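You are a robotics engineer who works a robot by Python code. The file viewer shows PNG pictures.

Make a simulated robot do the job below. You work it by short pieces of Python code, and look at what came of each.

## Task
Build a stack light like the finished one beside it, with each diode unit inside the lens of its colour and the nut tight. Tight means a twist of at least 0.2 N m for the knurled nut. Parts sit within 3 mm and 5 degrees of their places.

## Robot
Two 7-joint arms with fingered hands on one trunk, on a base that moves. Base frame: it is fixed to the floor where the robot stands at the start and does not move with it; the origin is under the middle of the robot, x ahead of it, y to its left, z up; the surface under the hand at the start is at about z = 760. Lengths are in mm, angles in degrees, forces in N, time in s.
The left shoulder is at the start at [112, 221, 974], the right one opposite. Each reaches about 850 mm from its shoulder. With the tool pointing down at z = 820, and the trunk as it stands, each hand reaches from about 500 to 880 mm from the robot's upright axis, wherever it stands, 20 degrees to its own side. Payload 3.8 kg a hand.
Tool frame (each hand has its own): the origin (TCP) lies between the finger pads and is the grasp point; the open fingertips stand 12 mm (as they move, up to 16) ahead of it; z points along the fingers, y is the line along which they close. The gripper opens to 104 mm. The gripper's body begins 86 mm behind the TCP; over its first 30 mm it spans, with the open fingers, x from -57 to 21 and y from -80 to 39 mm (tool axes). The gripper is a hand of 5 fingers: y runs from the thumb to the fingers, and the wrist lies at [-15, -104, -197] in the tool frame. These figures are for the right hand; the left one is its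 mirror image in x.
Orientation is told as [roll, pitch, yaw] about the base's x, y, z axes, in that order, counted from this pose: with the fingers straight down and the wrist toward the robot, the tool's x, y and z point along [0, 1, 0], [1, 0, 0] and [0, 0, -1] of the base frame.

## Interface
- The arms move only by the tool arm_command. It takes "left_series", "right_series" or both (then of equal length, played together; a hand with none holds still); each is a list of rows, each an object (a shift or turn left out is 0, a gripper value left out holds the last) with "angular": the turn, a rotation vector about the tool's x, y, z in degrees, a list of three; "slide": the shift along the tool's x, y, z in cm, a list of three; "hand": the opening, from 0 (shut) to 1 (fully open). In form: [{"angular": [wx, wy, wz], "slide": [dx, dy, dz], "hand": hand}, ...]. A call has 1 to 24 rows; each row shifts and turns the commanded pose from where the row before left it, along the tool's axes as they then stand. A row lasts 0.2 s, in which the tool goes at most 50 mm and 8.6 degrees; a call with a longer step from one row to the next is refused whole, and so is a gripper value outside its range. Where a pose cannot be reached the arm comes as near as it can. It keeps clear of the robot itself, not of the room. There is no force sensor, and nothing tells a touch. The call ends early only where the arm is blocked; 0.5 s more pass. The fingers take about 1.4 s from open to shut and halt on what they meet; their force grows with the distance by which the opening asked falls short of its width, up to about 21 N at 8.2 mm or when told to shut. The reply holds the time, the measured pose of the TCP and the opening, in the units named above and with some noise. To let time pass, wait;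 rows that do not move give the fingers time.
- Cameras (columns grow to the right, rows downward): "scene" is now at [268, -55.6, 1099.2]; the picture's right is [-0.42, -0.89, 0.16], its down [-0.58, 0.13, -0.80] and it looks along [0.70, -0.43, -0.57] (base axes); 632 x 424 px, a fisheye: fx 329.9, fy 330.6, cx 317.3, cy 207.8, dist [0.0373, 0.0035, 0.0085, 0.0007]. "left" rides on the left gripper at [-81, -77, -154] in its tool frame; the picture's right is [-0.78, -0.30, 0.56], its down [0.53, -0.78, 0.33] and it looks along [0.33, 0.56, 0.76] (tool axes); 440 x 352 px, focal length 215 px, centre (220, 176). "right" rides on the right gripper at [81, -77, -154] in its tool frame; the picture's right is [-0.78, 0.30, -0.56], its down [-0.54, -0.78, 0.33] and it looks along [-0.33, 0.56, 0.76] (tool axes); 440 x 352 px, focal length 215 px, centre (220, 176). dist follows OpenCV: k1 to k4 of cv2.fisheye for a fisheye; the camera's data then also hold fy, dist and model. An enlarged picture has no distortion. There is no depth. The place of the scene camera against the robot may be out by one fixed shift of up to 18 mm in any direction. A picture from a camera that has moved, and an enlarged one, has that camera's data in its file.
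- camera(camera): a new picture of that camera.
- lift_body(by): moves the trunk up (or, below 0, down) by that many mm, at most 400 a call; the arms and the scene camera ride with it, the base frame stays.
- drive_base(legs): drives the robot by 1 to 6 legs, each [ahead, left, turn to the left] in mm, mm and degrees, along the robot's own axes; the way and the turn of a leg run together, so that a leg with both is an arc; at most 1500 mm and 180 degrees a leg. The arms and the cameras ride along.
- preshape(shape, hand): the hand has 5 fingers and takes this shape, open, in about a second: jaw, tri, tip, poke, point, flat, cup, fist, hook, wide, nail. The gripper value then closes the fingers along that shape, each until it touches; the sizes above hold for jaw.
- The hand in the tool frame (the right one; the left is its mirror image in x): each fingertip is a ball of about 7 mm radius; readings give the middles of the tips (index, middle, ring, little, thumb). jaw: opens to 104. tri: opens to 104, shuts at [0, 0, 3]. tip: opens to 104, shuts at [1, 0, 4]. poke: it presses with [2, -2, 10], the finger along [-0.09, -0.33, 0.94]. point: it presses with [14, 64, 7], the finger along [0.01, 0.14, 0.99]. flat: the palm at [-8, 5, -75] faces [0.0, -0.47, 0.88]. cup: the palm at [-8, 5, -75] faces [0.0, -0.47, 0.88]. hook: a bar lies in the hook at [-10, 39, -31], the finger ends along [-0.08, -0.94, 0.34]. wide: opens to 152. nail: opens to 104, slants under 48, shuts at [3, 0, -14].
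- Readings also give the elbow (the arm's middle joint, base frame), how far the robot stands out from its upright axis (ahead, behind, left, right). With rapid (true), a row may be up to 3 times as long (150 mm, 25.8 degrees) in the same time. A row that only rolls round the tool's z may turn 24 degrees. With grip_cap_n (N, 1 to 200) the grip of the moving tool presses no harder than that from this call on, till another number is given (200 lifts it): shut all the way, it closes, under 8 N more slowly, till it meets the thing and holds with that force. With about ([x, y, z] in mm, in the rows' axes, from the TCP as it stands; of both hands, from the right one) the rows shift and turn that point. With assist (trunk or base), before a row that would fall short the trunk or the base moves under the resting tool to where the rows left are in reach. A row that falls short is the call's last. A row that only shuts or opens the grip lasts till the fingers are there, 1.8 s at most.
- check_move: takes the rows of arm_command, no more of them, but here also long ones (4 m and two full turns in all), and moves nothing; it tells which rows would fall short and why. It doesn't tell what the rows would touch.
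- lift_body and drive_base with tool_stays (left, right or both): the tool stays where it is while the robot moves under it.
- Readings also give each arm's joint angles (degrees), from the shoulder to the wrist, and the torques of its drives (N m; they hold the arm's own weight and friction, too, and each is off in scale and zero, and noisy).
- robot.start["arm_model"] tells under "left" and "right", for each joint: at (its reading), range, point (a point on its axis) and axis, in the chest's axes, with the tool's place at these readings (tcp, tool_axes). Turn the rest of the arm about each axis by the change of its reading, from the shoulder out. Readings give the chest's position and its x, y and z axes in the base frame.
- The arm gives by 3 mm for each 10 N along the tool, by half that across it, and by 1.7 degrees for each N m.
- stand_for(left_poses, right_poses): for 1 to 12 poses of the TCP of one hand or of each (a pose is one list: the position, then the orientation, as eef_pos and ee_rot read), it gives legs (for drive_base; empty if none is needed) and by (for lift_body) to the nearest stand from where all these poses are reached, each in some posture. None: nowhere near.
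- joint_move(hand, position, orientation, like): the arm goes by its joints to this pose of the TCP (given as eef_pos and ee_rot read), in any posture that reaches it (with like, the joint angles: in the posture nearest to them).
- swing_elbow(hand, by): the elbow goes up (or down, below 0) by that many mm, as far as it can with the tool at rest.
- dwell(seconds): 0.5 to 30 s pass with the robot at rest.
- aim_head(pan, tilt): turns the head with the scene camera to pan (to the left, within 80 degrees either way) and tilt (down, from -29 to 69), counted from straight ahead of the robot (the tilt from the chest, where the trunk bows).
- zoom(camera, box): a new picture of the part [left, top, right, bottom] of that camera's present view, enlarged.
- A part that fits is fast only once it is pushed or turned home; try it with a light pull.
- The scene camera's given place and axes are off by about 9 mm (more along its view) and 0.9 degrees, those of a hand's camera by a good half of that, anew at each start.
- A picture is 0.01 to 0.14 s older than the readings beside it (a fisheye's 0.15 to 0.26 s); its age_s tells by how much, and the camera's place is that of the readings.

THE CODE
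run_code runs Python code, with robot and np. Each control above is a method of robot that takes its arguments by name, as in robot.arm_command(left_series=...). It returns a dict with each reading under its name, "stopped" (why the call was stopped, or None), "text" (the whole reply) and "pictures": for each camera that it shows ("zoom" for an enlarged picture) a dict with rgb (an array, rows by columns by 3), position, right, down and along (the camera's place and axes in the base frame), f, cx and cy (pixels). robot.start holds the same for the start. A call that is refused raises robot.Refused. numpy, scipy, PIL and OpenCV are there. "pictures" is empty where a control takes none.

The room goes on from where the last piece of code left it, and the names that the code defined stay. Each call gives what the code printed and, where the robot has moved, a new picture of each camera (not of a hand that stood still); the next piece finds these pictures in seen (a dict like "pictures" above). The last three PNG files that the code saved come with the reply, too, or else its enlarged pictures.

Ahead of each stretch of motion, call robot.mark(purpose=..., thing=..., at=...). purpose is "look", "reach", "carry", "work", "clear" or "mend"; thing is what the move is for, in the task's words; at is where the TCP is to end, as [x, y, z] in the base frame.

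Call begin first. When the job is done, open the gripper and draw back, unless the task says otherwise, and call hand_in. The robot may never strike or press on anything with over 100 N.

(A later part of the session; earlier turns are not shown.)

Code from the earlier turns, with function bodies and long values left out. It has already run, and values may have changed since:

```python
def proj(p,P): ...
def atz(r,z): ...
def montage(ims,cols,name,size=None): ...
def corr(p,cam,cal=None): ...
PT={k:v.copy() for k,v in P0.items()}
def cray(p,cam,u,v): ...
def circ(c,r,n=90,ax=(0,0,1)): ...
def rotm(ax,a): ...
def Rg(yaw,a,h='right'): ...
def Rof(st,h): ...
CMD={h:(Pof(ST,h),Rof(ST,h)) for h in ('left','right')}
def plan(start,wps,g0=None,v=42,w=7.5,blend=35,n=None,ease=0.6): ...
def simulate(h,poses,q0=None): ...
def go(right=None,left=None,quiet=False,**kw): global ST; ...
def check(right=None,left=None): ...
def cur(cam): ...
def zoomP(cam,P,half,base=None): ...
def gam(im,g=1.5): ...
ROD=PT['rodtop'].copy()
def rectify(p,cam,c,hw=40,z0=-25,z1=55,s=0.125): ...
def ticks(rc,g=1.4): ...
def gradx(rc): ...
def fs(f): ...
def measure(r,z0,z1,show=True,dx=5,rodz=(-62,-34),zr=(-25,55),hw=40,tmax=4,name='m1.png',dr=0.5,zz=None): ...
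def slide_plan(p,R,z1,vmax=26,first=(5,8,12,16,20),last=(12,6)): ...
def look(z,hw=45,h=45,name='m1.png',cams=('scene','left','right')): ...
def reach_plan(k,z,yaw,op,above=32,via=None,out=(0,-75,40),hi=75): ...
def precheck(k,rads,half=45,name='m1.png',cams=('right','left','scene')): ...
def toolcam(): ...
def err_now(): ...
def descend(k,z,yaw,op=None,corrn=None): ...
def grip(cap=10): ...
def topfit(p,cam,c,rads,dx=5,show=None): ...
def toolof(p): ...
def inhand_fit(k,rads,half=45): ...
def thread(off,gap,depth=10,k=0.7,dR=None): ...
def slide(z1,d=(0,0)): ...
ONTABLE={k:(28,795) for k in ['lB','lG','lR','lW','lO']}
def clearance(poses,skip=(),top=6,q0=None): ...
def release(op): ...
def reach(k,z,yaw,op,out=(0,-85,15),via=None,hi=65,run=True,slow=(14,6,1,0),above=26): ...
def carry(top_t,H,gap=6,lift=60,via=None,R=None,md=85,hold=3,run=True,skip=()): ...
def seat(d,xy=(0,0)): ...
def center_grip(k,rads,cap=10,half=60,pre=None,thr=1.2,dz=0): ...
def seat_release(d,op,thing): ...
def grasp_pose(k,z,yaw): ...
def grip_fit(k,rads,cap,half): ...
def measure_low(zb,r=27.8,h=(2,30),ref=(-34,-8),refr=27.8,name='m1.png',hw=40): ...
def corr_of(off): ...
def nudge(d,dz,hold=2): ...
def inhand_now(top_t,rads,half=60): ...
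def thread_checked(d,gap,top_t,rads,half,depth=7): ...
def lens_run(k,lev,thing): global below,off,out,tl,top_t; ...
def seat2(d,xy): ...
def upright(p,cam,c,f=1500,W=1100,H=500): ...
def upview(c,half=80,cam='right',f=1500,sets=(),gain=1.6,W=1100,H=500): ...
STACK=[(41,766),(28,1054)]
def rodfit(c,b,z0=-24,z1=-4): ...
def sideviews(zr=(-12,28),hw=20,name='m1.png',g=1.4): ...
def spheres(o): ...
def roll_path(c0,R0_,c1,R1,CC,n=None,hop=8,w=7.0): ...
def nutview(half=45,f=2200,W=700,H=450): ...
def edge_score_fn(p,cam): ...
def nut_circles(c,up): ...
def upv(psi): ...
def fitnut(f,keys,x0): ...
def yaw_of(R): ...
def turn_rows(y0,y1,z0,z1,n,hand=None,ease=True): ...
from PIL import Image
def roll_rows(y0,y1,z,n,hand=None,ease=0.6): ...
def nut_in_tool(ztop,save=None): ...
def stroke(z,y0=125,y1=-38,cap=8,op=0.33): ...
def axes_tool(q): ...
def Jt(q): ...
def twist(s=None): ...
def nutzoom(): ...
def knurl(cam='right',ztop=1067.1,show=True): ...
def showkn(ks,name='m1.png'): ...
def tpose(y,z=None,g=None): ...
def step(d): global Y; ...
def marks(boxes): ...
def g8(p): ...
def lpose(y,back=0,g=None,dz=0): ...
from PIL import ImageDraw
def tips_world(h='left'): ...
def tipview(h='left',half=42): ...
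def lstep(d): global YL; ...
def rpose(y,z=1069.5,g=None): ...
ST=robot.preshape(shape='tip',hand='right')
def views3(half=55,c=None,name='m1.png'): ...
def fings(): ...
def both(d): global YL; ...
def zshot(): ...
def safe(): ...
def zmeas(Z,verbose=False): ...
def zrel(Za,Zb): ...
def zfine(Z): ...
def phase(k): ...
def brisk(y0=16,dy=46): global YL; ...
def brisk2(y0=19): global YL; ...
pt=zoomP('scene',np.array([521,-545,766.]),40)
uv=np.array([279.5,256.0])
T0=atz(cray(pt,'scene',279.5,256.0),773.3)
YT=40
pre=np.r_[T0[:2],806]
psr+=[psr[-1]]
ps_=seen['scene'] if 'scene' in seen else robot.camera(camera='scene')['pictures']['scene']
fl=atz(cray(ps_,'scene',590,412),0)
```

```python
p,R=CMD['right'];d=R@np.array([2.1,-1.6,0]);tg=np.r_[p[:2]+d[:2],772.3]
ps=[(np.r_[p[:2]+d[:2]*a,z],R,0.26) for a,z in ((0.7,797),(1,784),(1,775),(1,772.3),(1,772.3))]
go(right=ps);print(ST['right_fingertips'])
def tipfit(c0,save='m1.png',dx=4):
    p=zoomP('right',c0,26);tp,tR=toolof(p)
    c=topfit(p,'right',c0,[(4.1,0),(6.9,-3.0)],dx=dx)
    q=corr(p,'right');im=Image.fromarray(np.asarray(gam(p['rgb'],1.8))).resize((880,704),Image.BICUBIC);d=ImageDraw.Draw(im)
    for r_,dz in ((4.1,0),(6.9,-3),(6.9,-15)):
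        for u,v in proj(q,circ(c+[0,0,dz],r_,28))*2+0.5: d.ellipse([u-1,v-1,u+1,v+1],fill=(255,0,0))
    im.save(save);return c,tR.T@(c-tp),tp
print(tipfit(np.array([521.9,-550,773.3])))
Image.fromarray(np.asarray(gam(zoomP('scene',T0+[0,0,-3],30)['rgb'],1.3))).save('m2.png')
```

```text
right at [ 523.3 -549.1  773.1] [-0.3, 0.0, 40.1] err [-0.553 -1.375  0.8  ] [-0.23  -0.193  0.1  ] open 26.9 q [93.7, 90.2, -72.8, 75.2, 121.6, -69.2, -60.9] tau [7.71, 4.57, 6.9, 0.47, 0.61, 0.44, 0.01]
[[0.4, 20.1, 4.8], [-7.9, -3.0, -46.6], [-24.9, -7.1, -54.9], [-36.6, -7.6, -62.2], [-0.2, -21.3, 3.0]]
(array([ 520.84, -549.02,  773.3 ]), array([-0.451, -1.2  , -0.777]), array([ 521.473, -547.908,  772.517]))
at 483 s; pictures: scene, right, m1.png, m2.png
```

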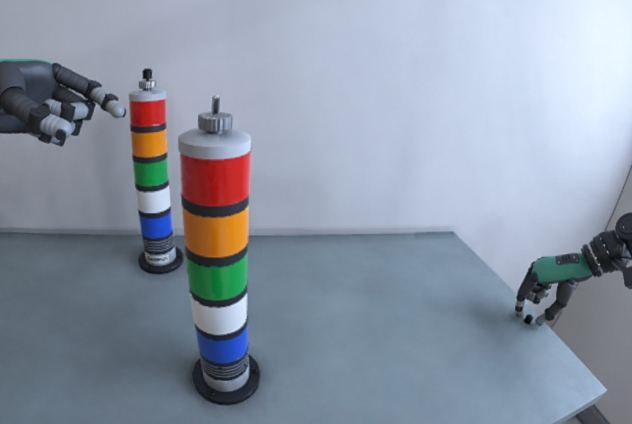

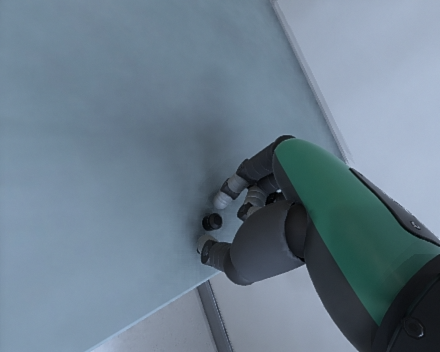

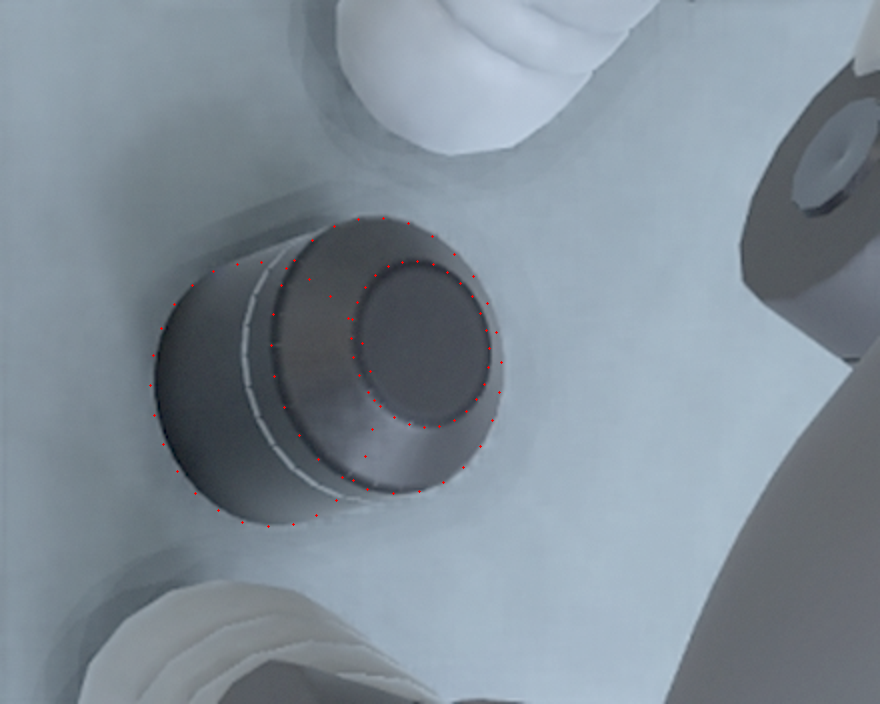

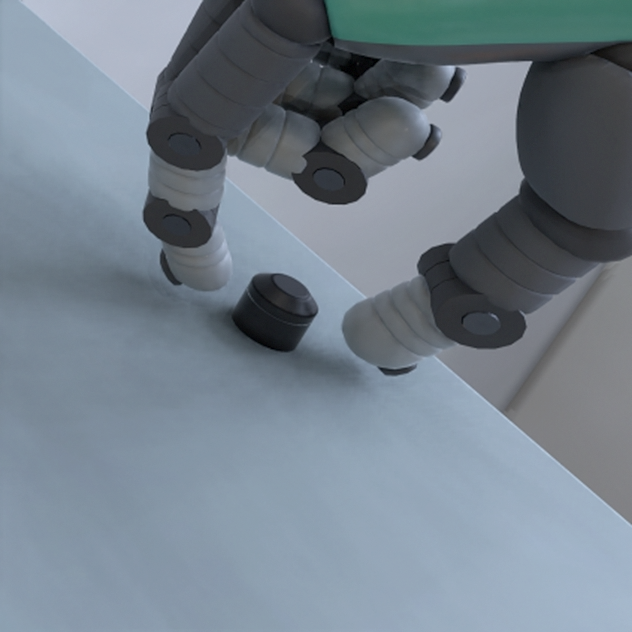

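```python
p,R=CMD['right'];p2=p+R@np.array([-0.4,-0.5,2.2])
go(right=[(p2,R,0.22),(p2,R,0.0)],grip_cap_n=3);print(ST['right_fingertips'])
print(tipfit(np.array([520.9,-549,773.3]),'m1.png'))
Image.fromarray(np.asarray(gam(zoomP('scene',T0+[0,0,-3],30)['rgb'],1.3))).save('m2.png')
```

```text
right at [ 523.7 -548.5  771.9] [-0.3, 0.0, 39.9] err [-0.027 -0.147  1.8  ] [-0.23  -0.193 -0.1  ] open 7.6 q [93.6, 90.3, -72.8, 75.2, 121.8, -69.0, -61.2] tau [6.63, 4.32, 5.61, -0.09, 0.2, 0.02, 0.05]
[[0.1, 10.1, 4.1], [-7.6, -3.9, -49.9], [-24.8, -7.1, -58.0], [-36.5, -8.6, -63.5], [0.5, -13.8, 2.8]]
(array([ 521.46, -550.72,  773.3 ]), array([-1.294, -1.635, -0.425]), array([ 521.887, -548.68 ,  772.869]))
at 484 s; pictures: scene, right, m1.png, m2.png
```

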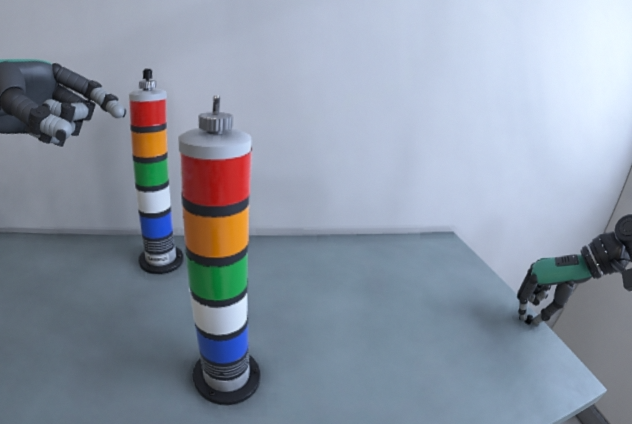

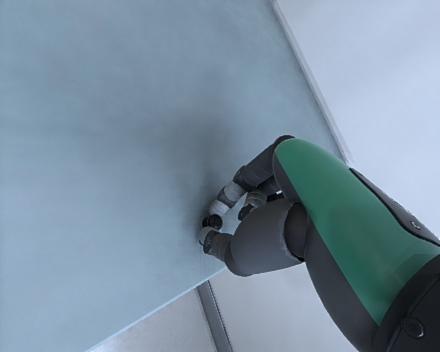

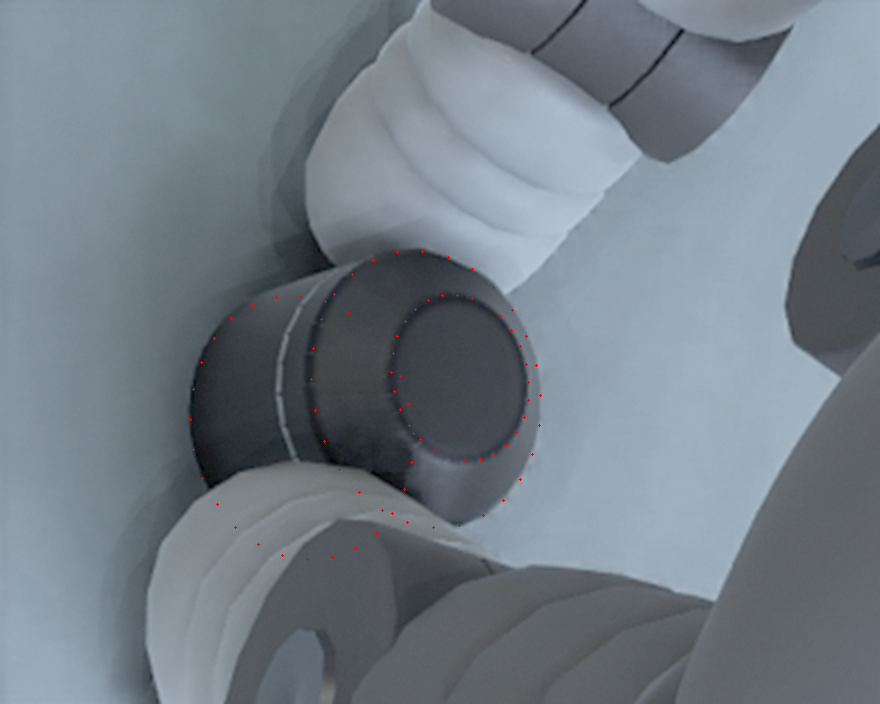

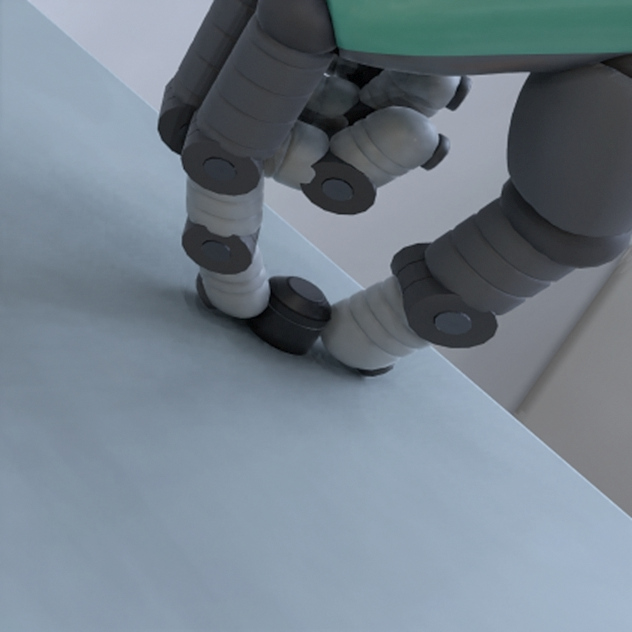

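```python
robot.mark(purpose='carry',thing='black tip cap',at=[547.6,-40.7,1084.5])
TB=[196,208,231,236]
def tipshot(): return robot.zoom(camera='right',box=TB)['pictures']['zoom']
def tip_t(pz,zt=-1.2):
    tp,tR=toolof(pz);c0=tp+tR@np.array([-1,-1.5,zt]);c=topfit(pz,'right',c0,[(4.1,0),(6.9,-3.0)],dx=3);return tR.T@(c-tp)
TS=[tipshot()]
p,R=CMD['right']
go(right=[(p+[0,0,s],R,0.0) for s in (7,15,20)]);print(ST['right_fingertips'],ST['time_s'])
TS.append(tipshot());print([tip_t(x) for x in TS])
montage([np.asarray(Image.fromarray(np.asarray(gam(x['rgb'],1.8))).resize((660,528),Image.BICUBIC)) for x in TS],2,'m1.png')
Image.fromarray(np.asarray(gam(zoomP('scene',T0+[0,0,12],30)['rgb'],1.3))).save('m2.png')
```

```text
right at [ 522.1 -548.2  790.5] [-0.3, 0.1, 39.9] err [-1.627  0.153  0.4  ] [-0.294 -0.116 -0.1  ] open 4.8 q [94.8, 90.3, -70.9, 75.2, 120.3, -71.7, -59.4] tau [7.96, 3.78, 7.04, 0.03, 0.5, 0.34, 0.06]
[[0.7, 10.6, 4.8], [-7.6, -2.5, -53.0], [-24.2, -5.7, -60.4], [-36.7, -6.1, -65.5], [0.5, -13.8, 2.8]] 485.4
[array([-0.869, -1.938, -1.202]), array([-0.184, -2.382, -1.206])]
at 485 s; pictures: scene, right, m1.png, m2.png
```

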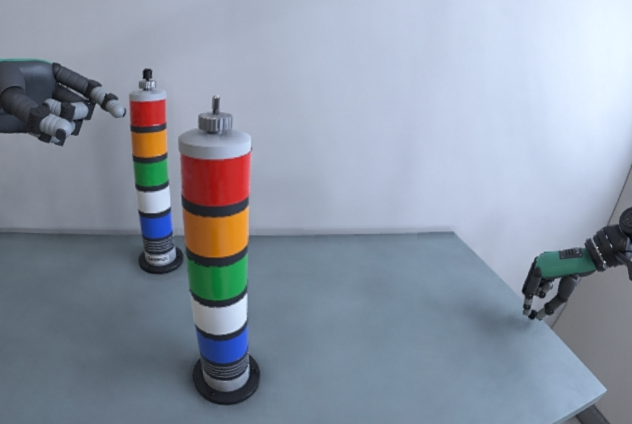

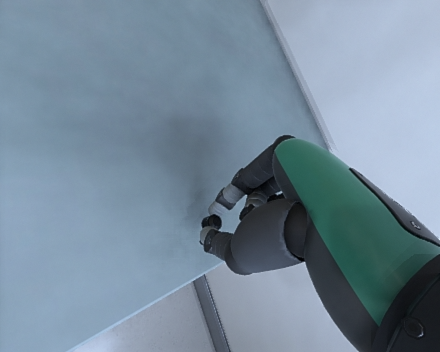

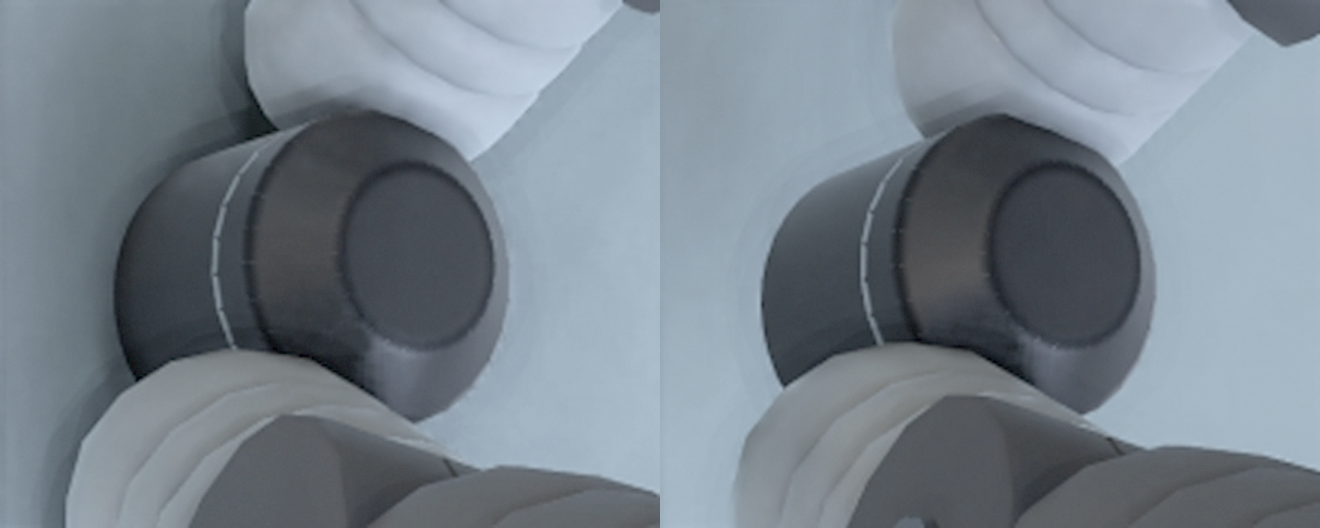

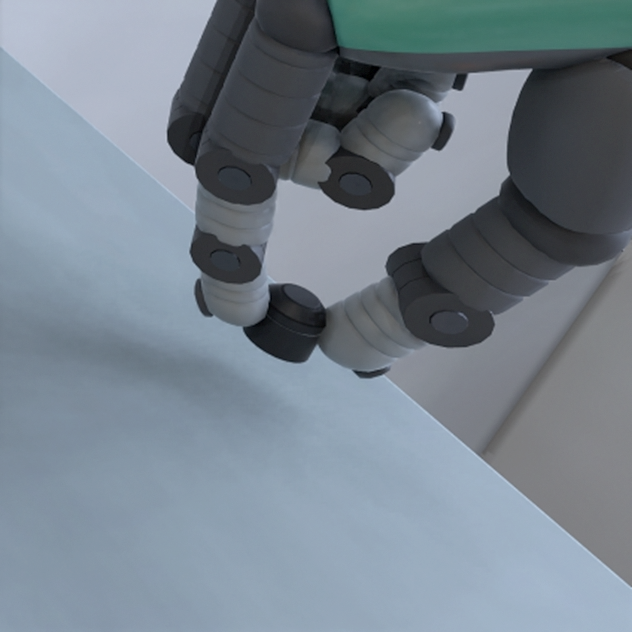

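```python
TA=np.array([-0.6,-2.0,0]);R=CMD['right'][1]
fin=np.r_[547.4,-41.6,1104]-R@TA
psr=plan(CMD['right'],[(np.array([530,-490,870.]),R,0.0),(np.array([546,-130,1118.]),R,0.0),(fin+[0,-12,8],R,0.0),(fin,R,0.0)],0.0,v=44,blend=45)
psr+=[psr[-1]]
clearance(psr,skip=('tip',))
go(right=psr);print(ST['right_fingertips'],ST['time_s'])
TS.append(tipshot());print([tip_t(x) for x in TS])
montage([np.asarray(Image.fromarray(np.asarray(gam(x['rgb'],1.8))).resize((660,528),Image.BICUBIC)) for x in TS[-2:]],2,'m2.png')
sv=sideviews(zr=(-12,28))
```

```text
17 rows, ik 0.0; rod-thumb 10@15; rod-idx 11@15; table-idx 26@0; table-thumb 26@0; stack-idx 37@15; stack-thumb 37@15
right at [ 547.8  -40.  1103.3] [-0.1, -0.2, 39.8] err [-0.746 -0.145 -0.7  ] [ 0.052 -0.218 -0.2  ] open 3.9 q [133.5, 29.1, -62.2, 84.6, 93.8, -94.6, 21.4] tau [13.38, 0.22, 5.75, -1.14, -0.18, 0.82, 0.0]
[[0.7, 10.6, 4.8], [-7.6, -2.5, -53.0], [-24.2, -5.7, -60.4], [-36.7, -6.1, -65.5], [1.4, -14.5, 3.6]] 489.1
[array([-0.869, -1.938, -1.202]), array([-0.184, -2.382, -1.206]), array([ 0.56, -2.62, -1.21])]
at 489 s; pictures: scene, right, m2.png, m1.png
```

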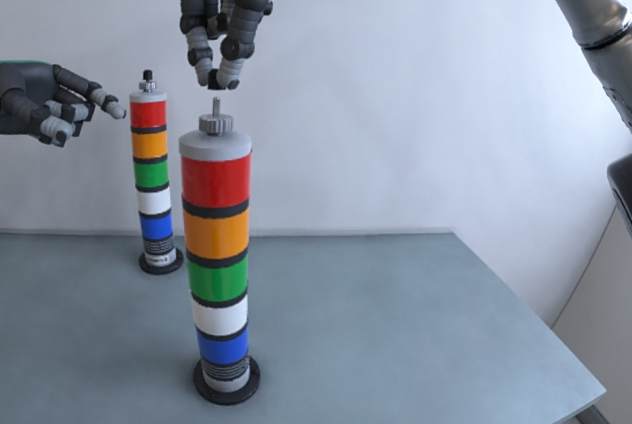

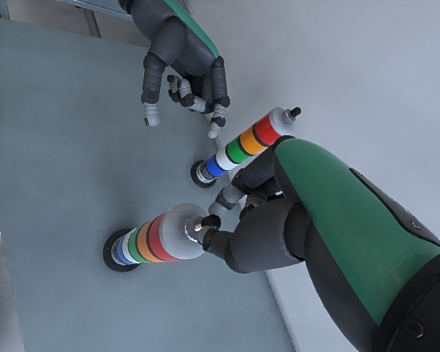

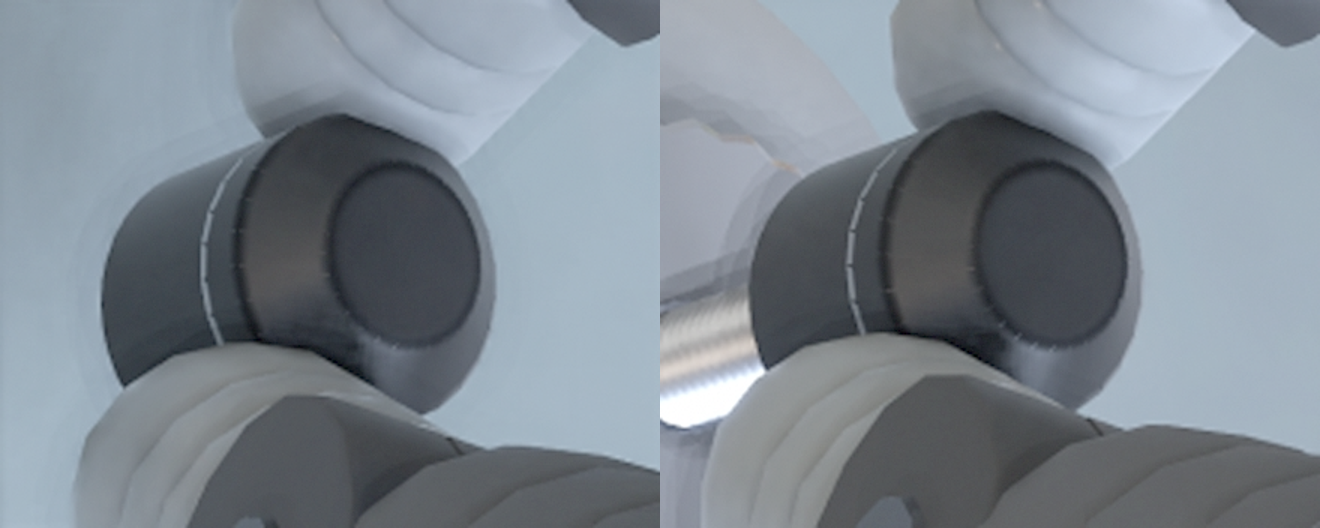

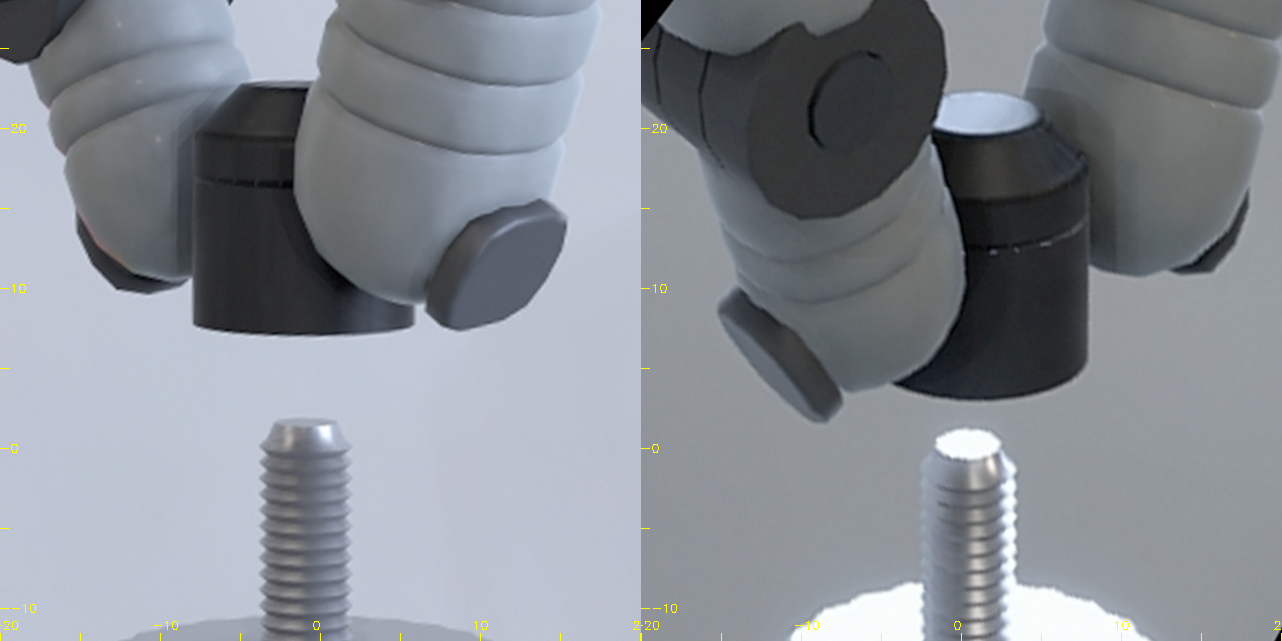

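```python
p,R=CMD['right'];d=np.array([0.7,-0.1])
go(right=[(p+np.r_[d,-dz],R,0.0) for dz in (3,6.5,9.5,9.5)]);print(ST['right_fingertips'])
sv=sideviews(zr=(-18,22))
```

```text
right at [ 549.8  -39.1 1093.6] [-0.2, -0.2, 40.0] err [ 0.554  0.855 -0.9  ] [-0.025 -0.282 -0.   ] open 3.9 q [132.4, 29.7, -62.3, 85.9, 93.4, -93.9, 21.7] tau [13.51, 0.13, 5.54, -1.11, -0.25, 0.83, 0.03]
[[0.7, 10.6, 4.8], [-7.6, -2.5, -53.0], [-24.2, -5.7, -60.4], [-36.7, -6.1, -65.5], [1.4, -14.5, 3.6]]
at 490 s; pictures: scene, right, m1.png
```

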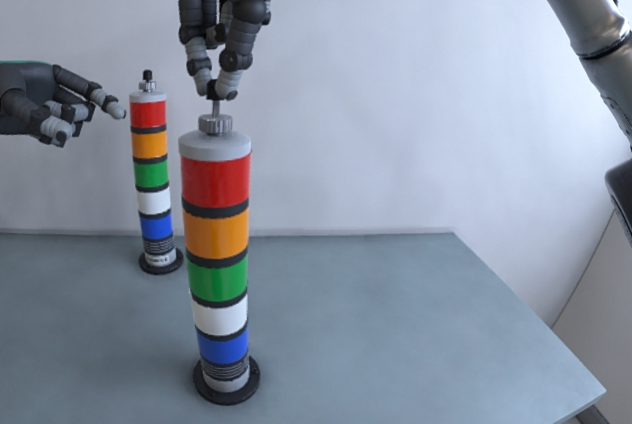

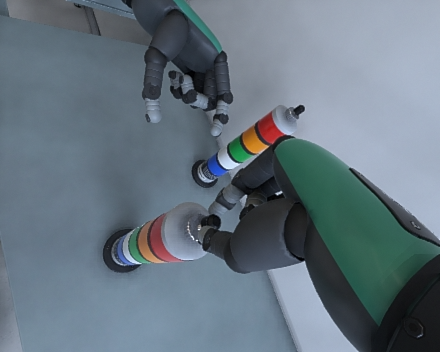

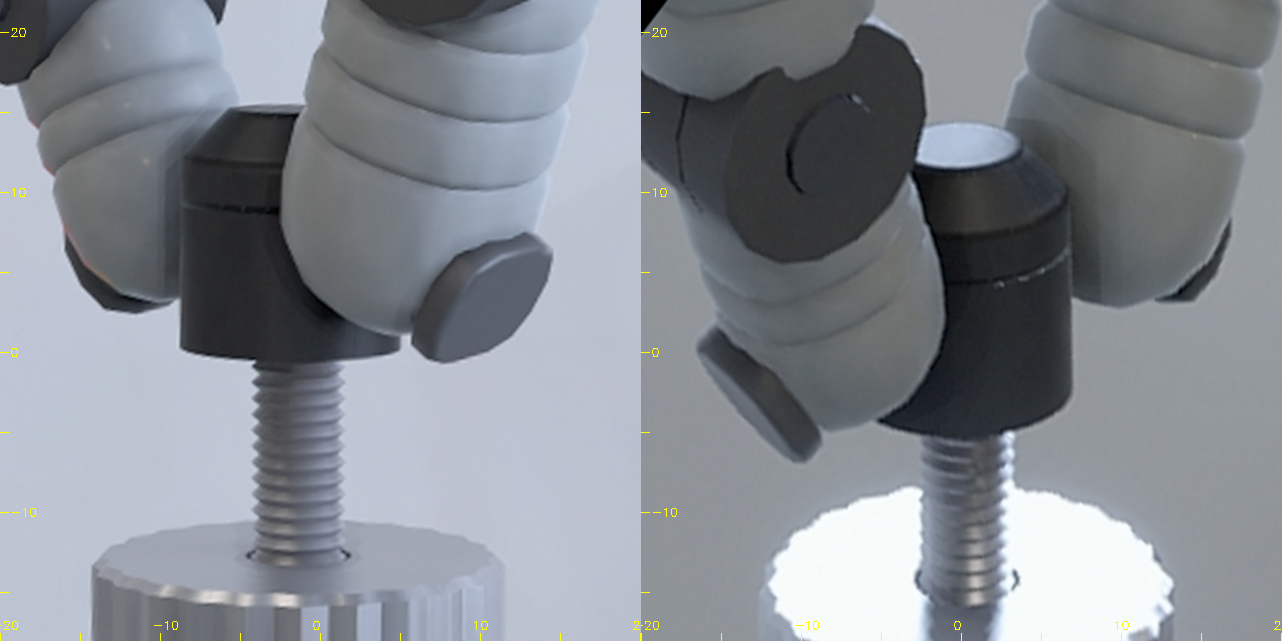

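```python
robot.mark(purpose='work',thing='black tip cap',at=[549,-40,1085])
p,R=CMD['right'];d=np.array([-0.2,-0.4])
go(right=[(p+np.r_[d,-dz],R,0.0) for dz in (2.5,5.5,8,8)]);print(ST['right_fingertips'])
sv=sideviews(zr=(-22,18))
```

```text
right at [ 550.   -40.5 1088.9] [-0.2, -0.2, 40.0] err [ 0.954 -0.145  2.4  ] [-0.025 -0.282 -0.   ] open 3.8 q [131.5, 30.5, -62.3, 87.3, 93.1, -93.4, 22.1] tau [13.08, -0.51, 5.19, -1.91, -0.4, 0.75, -0.01]
[[0.7, 10.6, 4.8], [-7.6, -2.5, -53.0], [-24.2, -5.7, -60.4], [-36.7, -6.1, -65.5], [1.4, -14.1, 3.0]]
at 492 s; pictures: scene, right, m1.png
```

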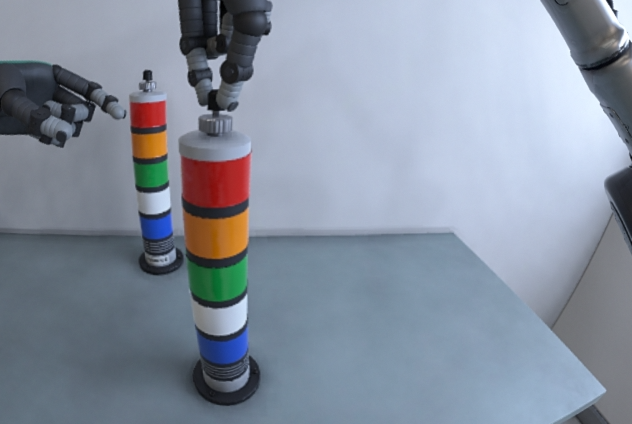

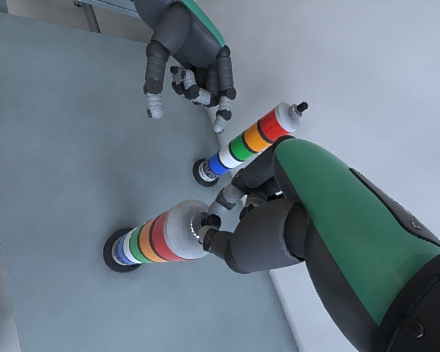

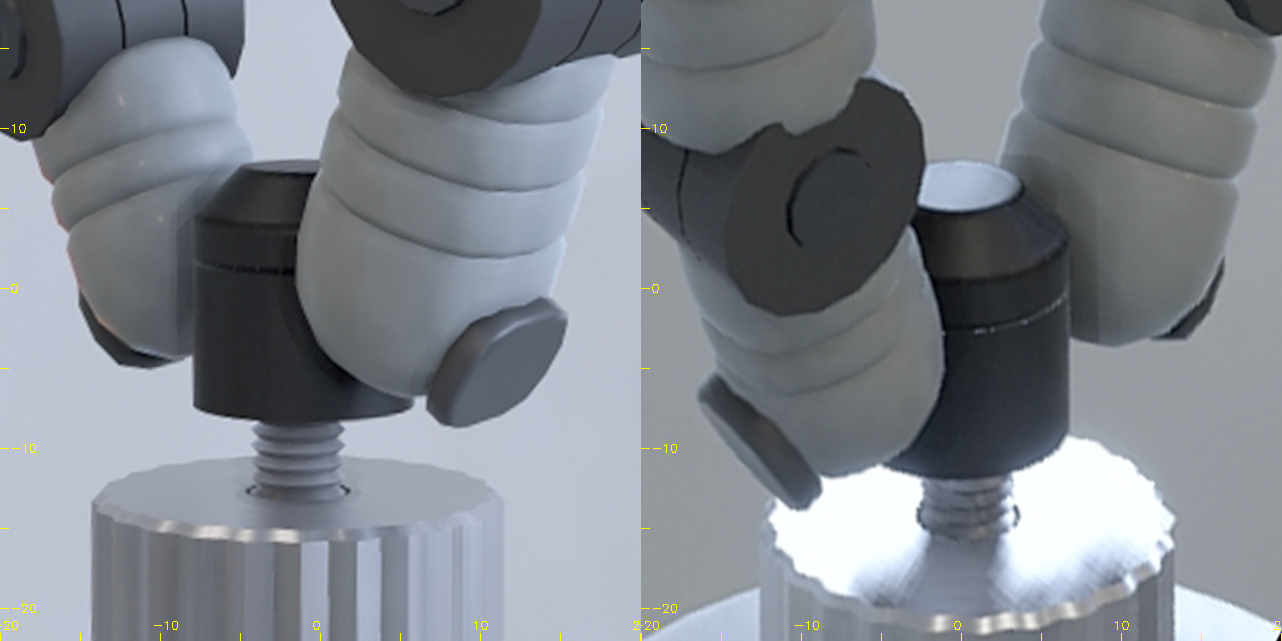

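```python
p,R=CMD['right'];d=np.array([-0.2,0.1])
go(right=[(p+np.r_[d,-dz],R,0.0) for dz in (0.3,2.2,4.2,4.2)],grip_cap_n=8);print(ST['right_fingertips'])
sv=sideviews(zr=(-22,18))
SP=np.r_[PT['stop'][:2],ROD[2]];print(PT['stop'])
ps_=zoomP('scene',SP+[0,0,-6],34,cur('scene'));ZSamp=rectify(ps_,'scene',SP,hw=20,z0=-30,z1=14,s=0.0625)
im=ticks(ZSamp,1.4);(im if isinstance(im,Image.Image) else Image.fromarray(np.asarray(im))).save('m2.png')
```

```text
right at [ 548.7  -39.9 1085.2] [-0.1, -0.5, 39.8] err [-0.146  0.355  2.9  ] [ 0.244 -0.448 -0.2  ] open 7.2 q [131.0, 30.8, -62.2, 88.1, 92.8, -92.9, 22.4] tau [10.45, -0.85, 2.89, -1.23, -0.01, -0.04, -0.08]
[[1.6, 10.2, 2.8], [-7.3, -3.2, -58.0], [-24.7, -5.5, -65.1], [-36.3, -5.5, -70.3], [1.0, -12.1, 3.6]]
[ 805.315   61.846 1087.81 ]
at 492 s; pictures: scene, right, m1.png, m2.png
```

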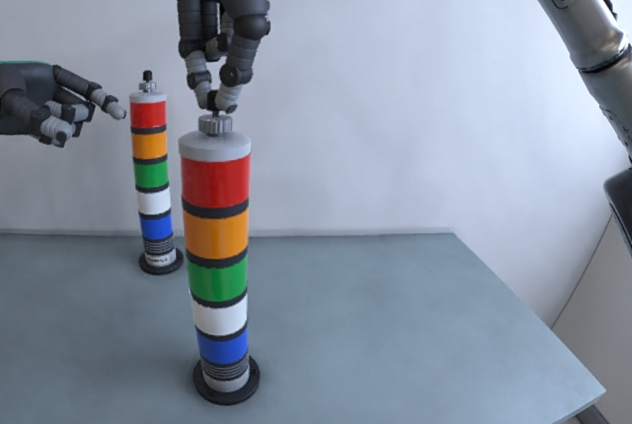

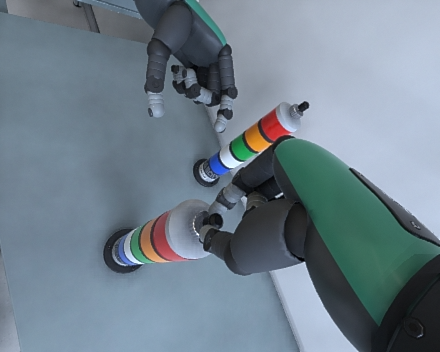

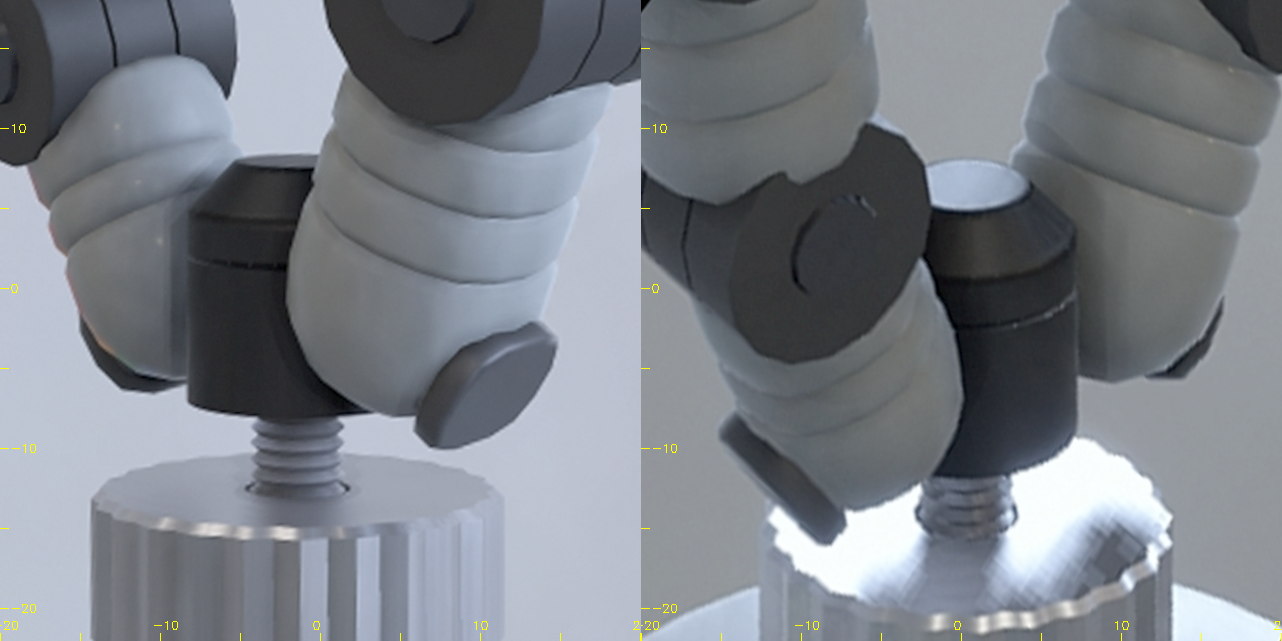

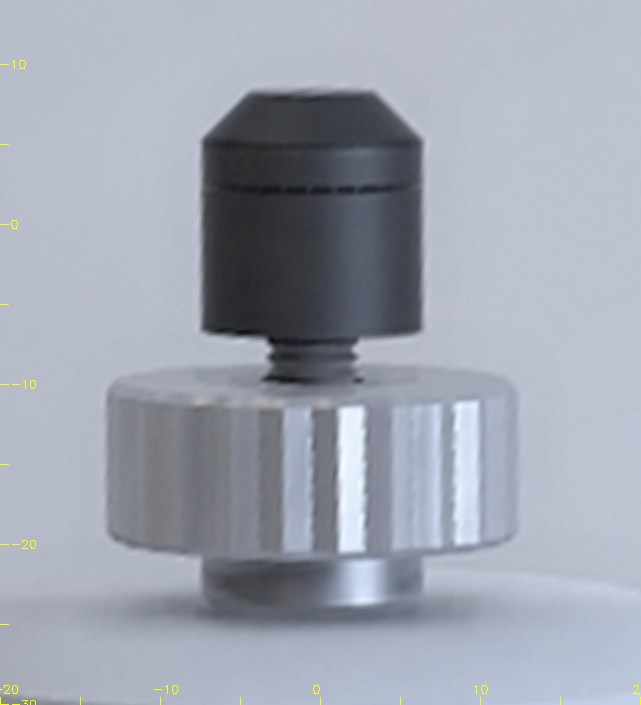

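```python
robot.mark(purpose='clear',thing='black tip cap',at=[549,-40,1112])
p,R=CMD['right']
go(right=[(p+[0,0,1.5],R,0.26),(p+[0,0,4],R,0.26),(p+[0,0,16],R,0.26),(p+[0,0,29],R,0.26),(p+[0,0,33],R,0.26)])
robot.mark(purpose='reach',thing='black tip cap',at=[548,-40,1098])
ST=robot.preshape(shape='poke',hand='right');print(ST['right_fingertips'],ST['right_opening'],ST['right_eef_pos'])
sv=sideviews(zr=(-22,40),hw=31)
```

```text
right at [ 550.1  -39.4 1114.5] [0.0, 0.1, 39.8] err [ 1.254  0.855 -0.8  ] [-0.064  0.077 -0.2  ] open 28.9 q [135.3, 27.9, -62.6, 81.6, 94.6, -95.3, 20.3] tau [13.45, 0.42, 5.47, -1.19, -0.26, 0.79, 0.03]
[[0.5, 7.3, 4.9], [-8.6, -2.7, -45.4], [-25.1, -6.3, -52.8], [-38.5, -8.8, -55.5], [9.6, 1.9, -37.4]] 0.0 [549.1, -40.4, 1115.1]
at 495 s; pictures: scene, right, m1.png
```

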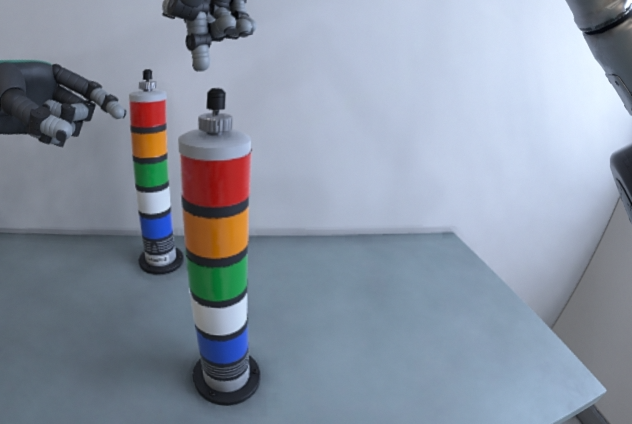

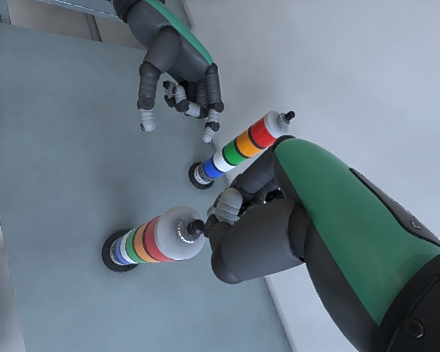

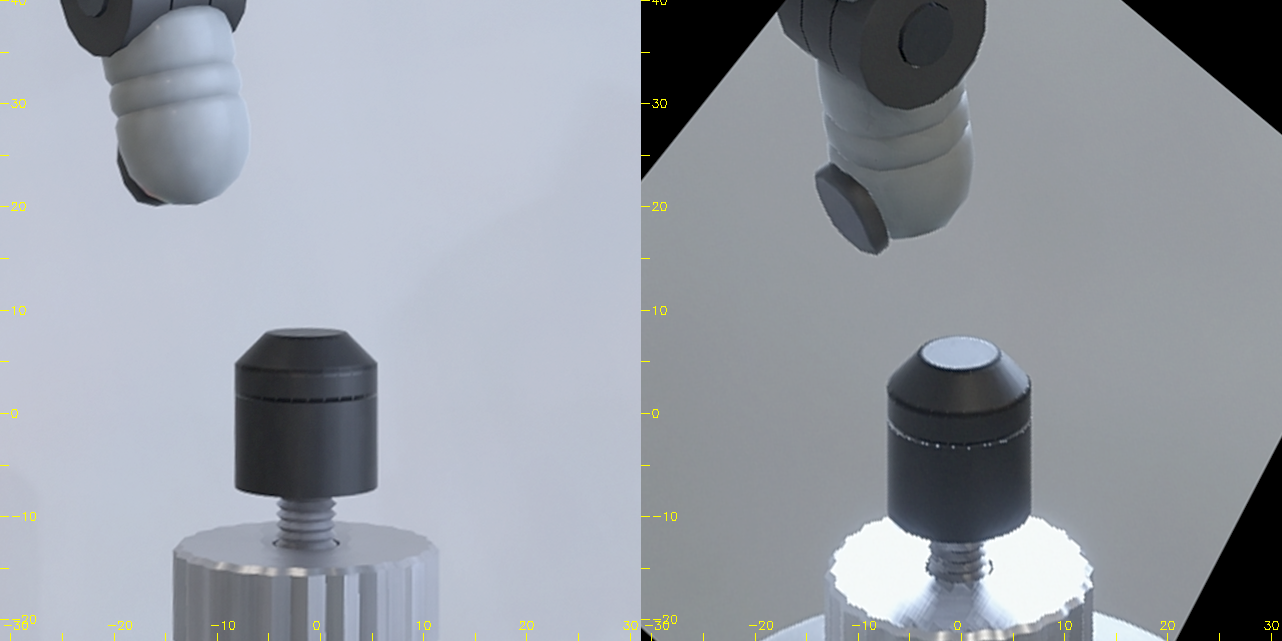

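```python
RP=Rg(40,0)@rotm([1,0,0],np.radians(-13));FC=np.array([2.0,2.5,4.0])
print(RP@np.array([-0.09,-0.33,0.94]))
AXP=np.array([547.0,-41.6])
def ppose(zc,d=(0,0)): return (np.r_[AXP+d,zc]-RP@FC,RP,None)
ps=plan(CMD['right'],[ppose(1102)],None,n=3);ps+=[ps[-1]]
go(right=ps);print(ST['right_fingertips'],tips_world('right')[0])
sv=sideviews(zr=(-16,34),hw=25)
```

```text
[-0.026 -0.14  -0.99 ]
right at [ 545.6  -45.3 1104.9] [0.0, -12.9, 39.8] err [-0.13  -0.024 -0.435] [-0.064  0.077 -0.2  ] open 0.0 q [129.0, 38.2, -58.8, 98.0, 90.0, -83.6, 25.3] tau [12.61, -0.91, 5.71, -2.17, -0.24, 0.82, -0.01]
[[3.4, 0.3, 2.8], [-8.3, -3.9, -47.0], [-24.9, -7.5, -55.4], [-37.2, -8.2, -62.0], [5.6, -2.9, -40.3]] [ 544.129  -42.101 1102.238]
at 497 s; pictures: scene, right, m1.png
```

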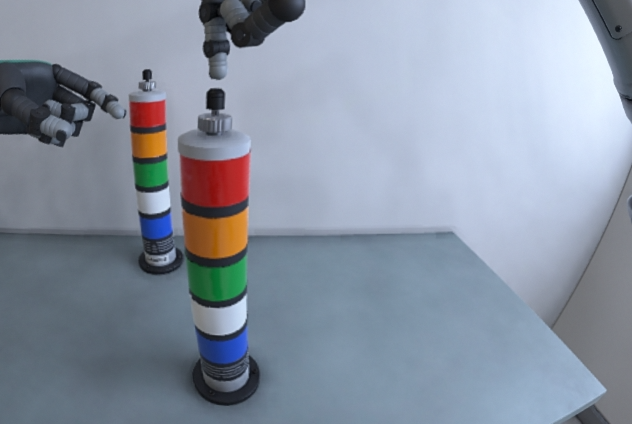

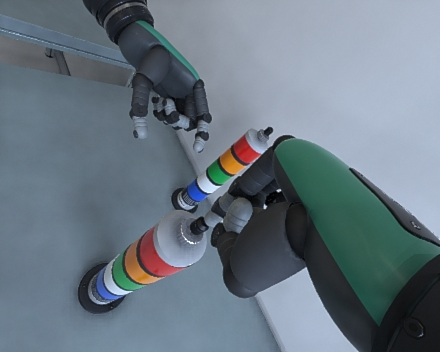

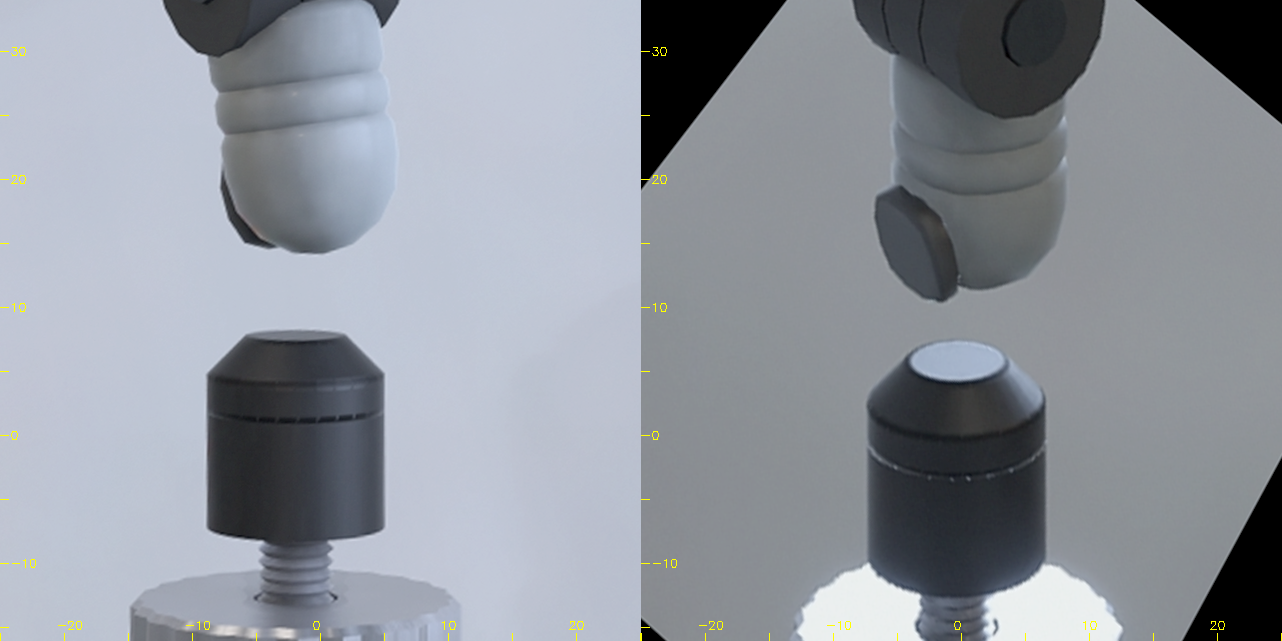

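```python
robot.mark(purpose='work',thing='black tip cap',at=[547,-44,1091])
dd=np.array([1.6,1.2])
go(right=[ppose(1102-dz,dd) for dz in (3,7,11,14.5,15)]);print(ST['right_fingertips'][0],tips_world('right')[0])
def push():
    J=Jt(ST['right_joint angles']);dt=np.array(ST['right_joint torques'])-np.array(TAU0);sg=np.array([.5,.5,.35,.35,.15,.15,.05])
    F=np.linalg.lstsq(J[:,:3]/sg[:,None],dt/sg,rcond=None)[0];return Rof(ST,'right')@F
TAU0=[12.61, -0.91, 5.71, -2.17, -0.24, 0.82, -0.01];print('force',push())
sv=sideviews(zr=(-22,18))
```

```text
right at [ 546.2  -43.2 1097.1] [-0.1, -13.7, 39.8] err [-1.13   0.876  6.765] [ 0.374 -0.599 -0.223] open 0.0 q [127.6, 39.2, -58.8, 99.9, 89.0, -82.2, 25.8] tau [7.36, -0.35, 0.95, -0.47, 0.18, -1.06, -0.13]
[2.2, 3.5, 3.7] [ 548.082  -38.777 1094.33 ]
force [ -0.351  -1.421 -11.852]
at 498 s; pictures: scene, right, m1.png
```

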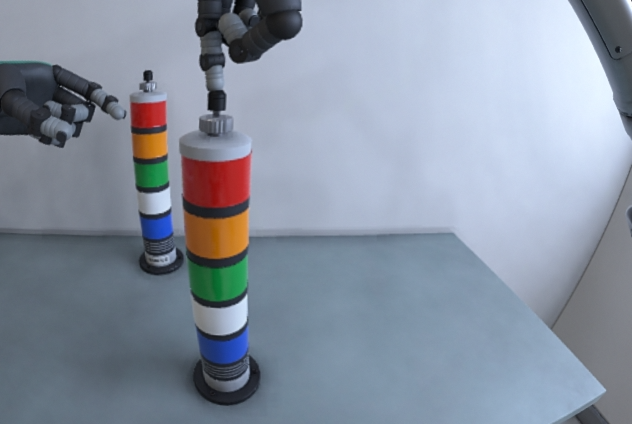

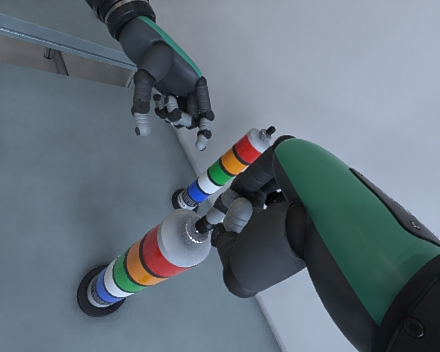

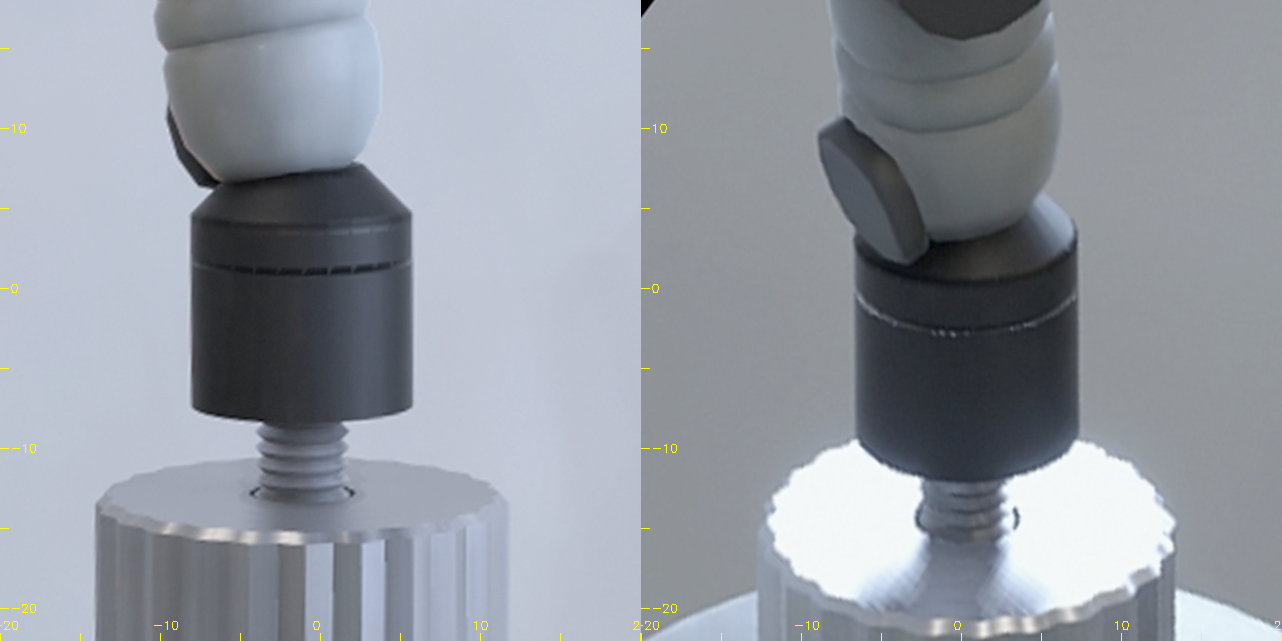

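```python
dd=np.array([0.6,-0.6])
go(right=[ppose(1102-dz,dd) for dz in (17.5,20.5,21)]);print(ST['right_fingertips'][0],tips_world('right')[0],'force',push())
sv=sideviews(zr=(-22,18))
```

```text
right at [ 545.7  -44.  1095.4] [-0.1, -14.4, 39.9] err [-0.63   1.876 11.065] [ 0.824 -1.136 -0.124] open 0.0 q [127.2, 39.8, -58.4, 100.8, 88.9, -81.7, 26.0] tau [2.84, 0.09, -2.64, 0.97, 0.87, -3.24, -0.31]
[2.2, 3.5, 3.7] [ 547.6    -39.552 1092.683] force [ -3.12   -4.81  -22.139]
at 499 s; pictures: scene, m1.png
```

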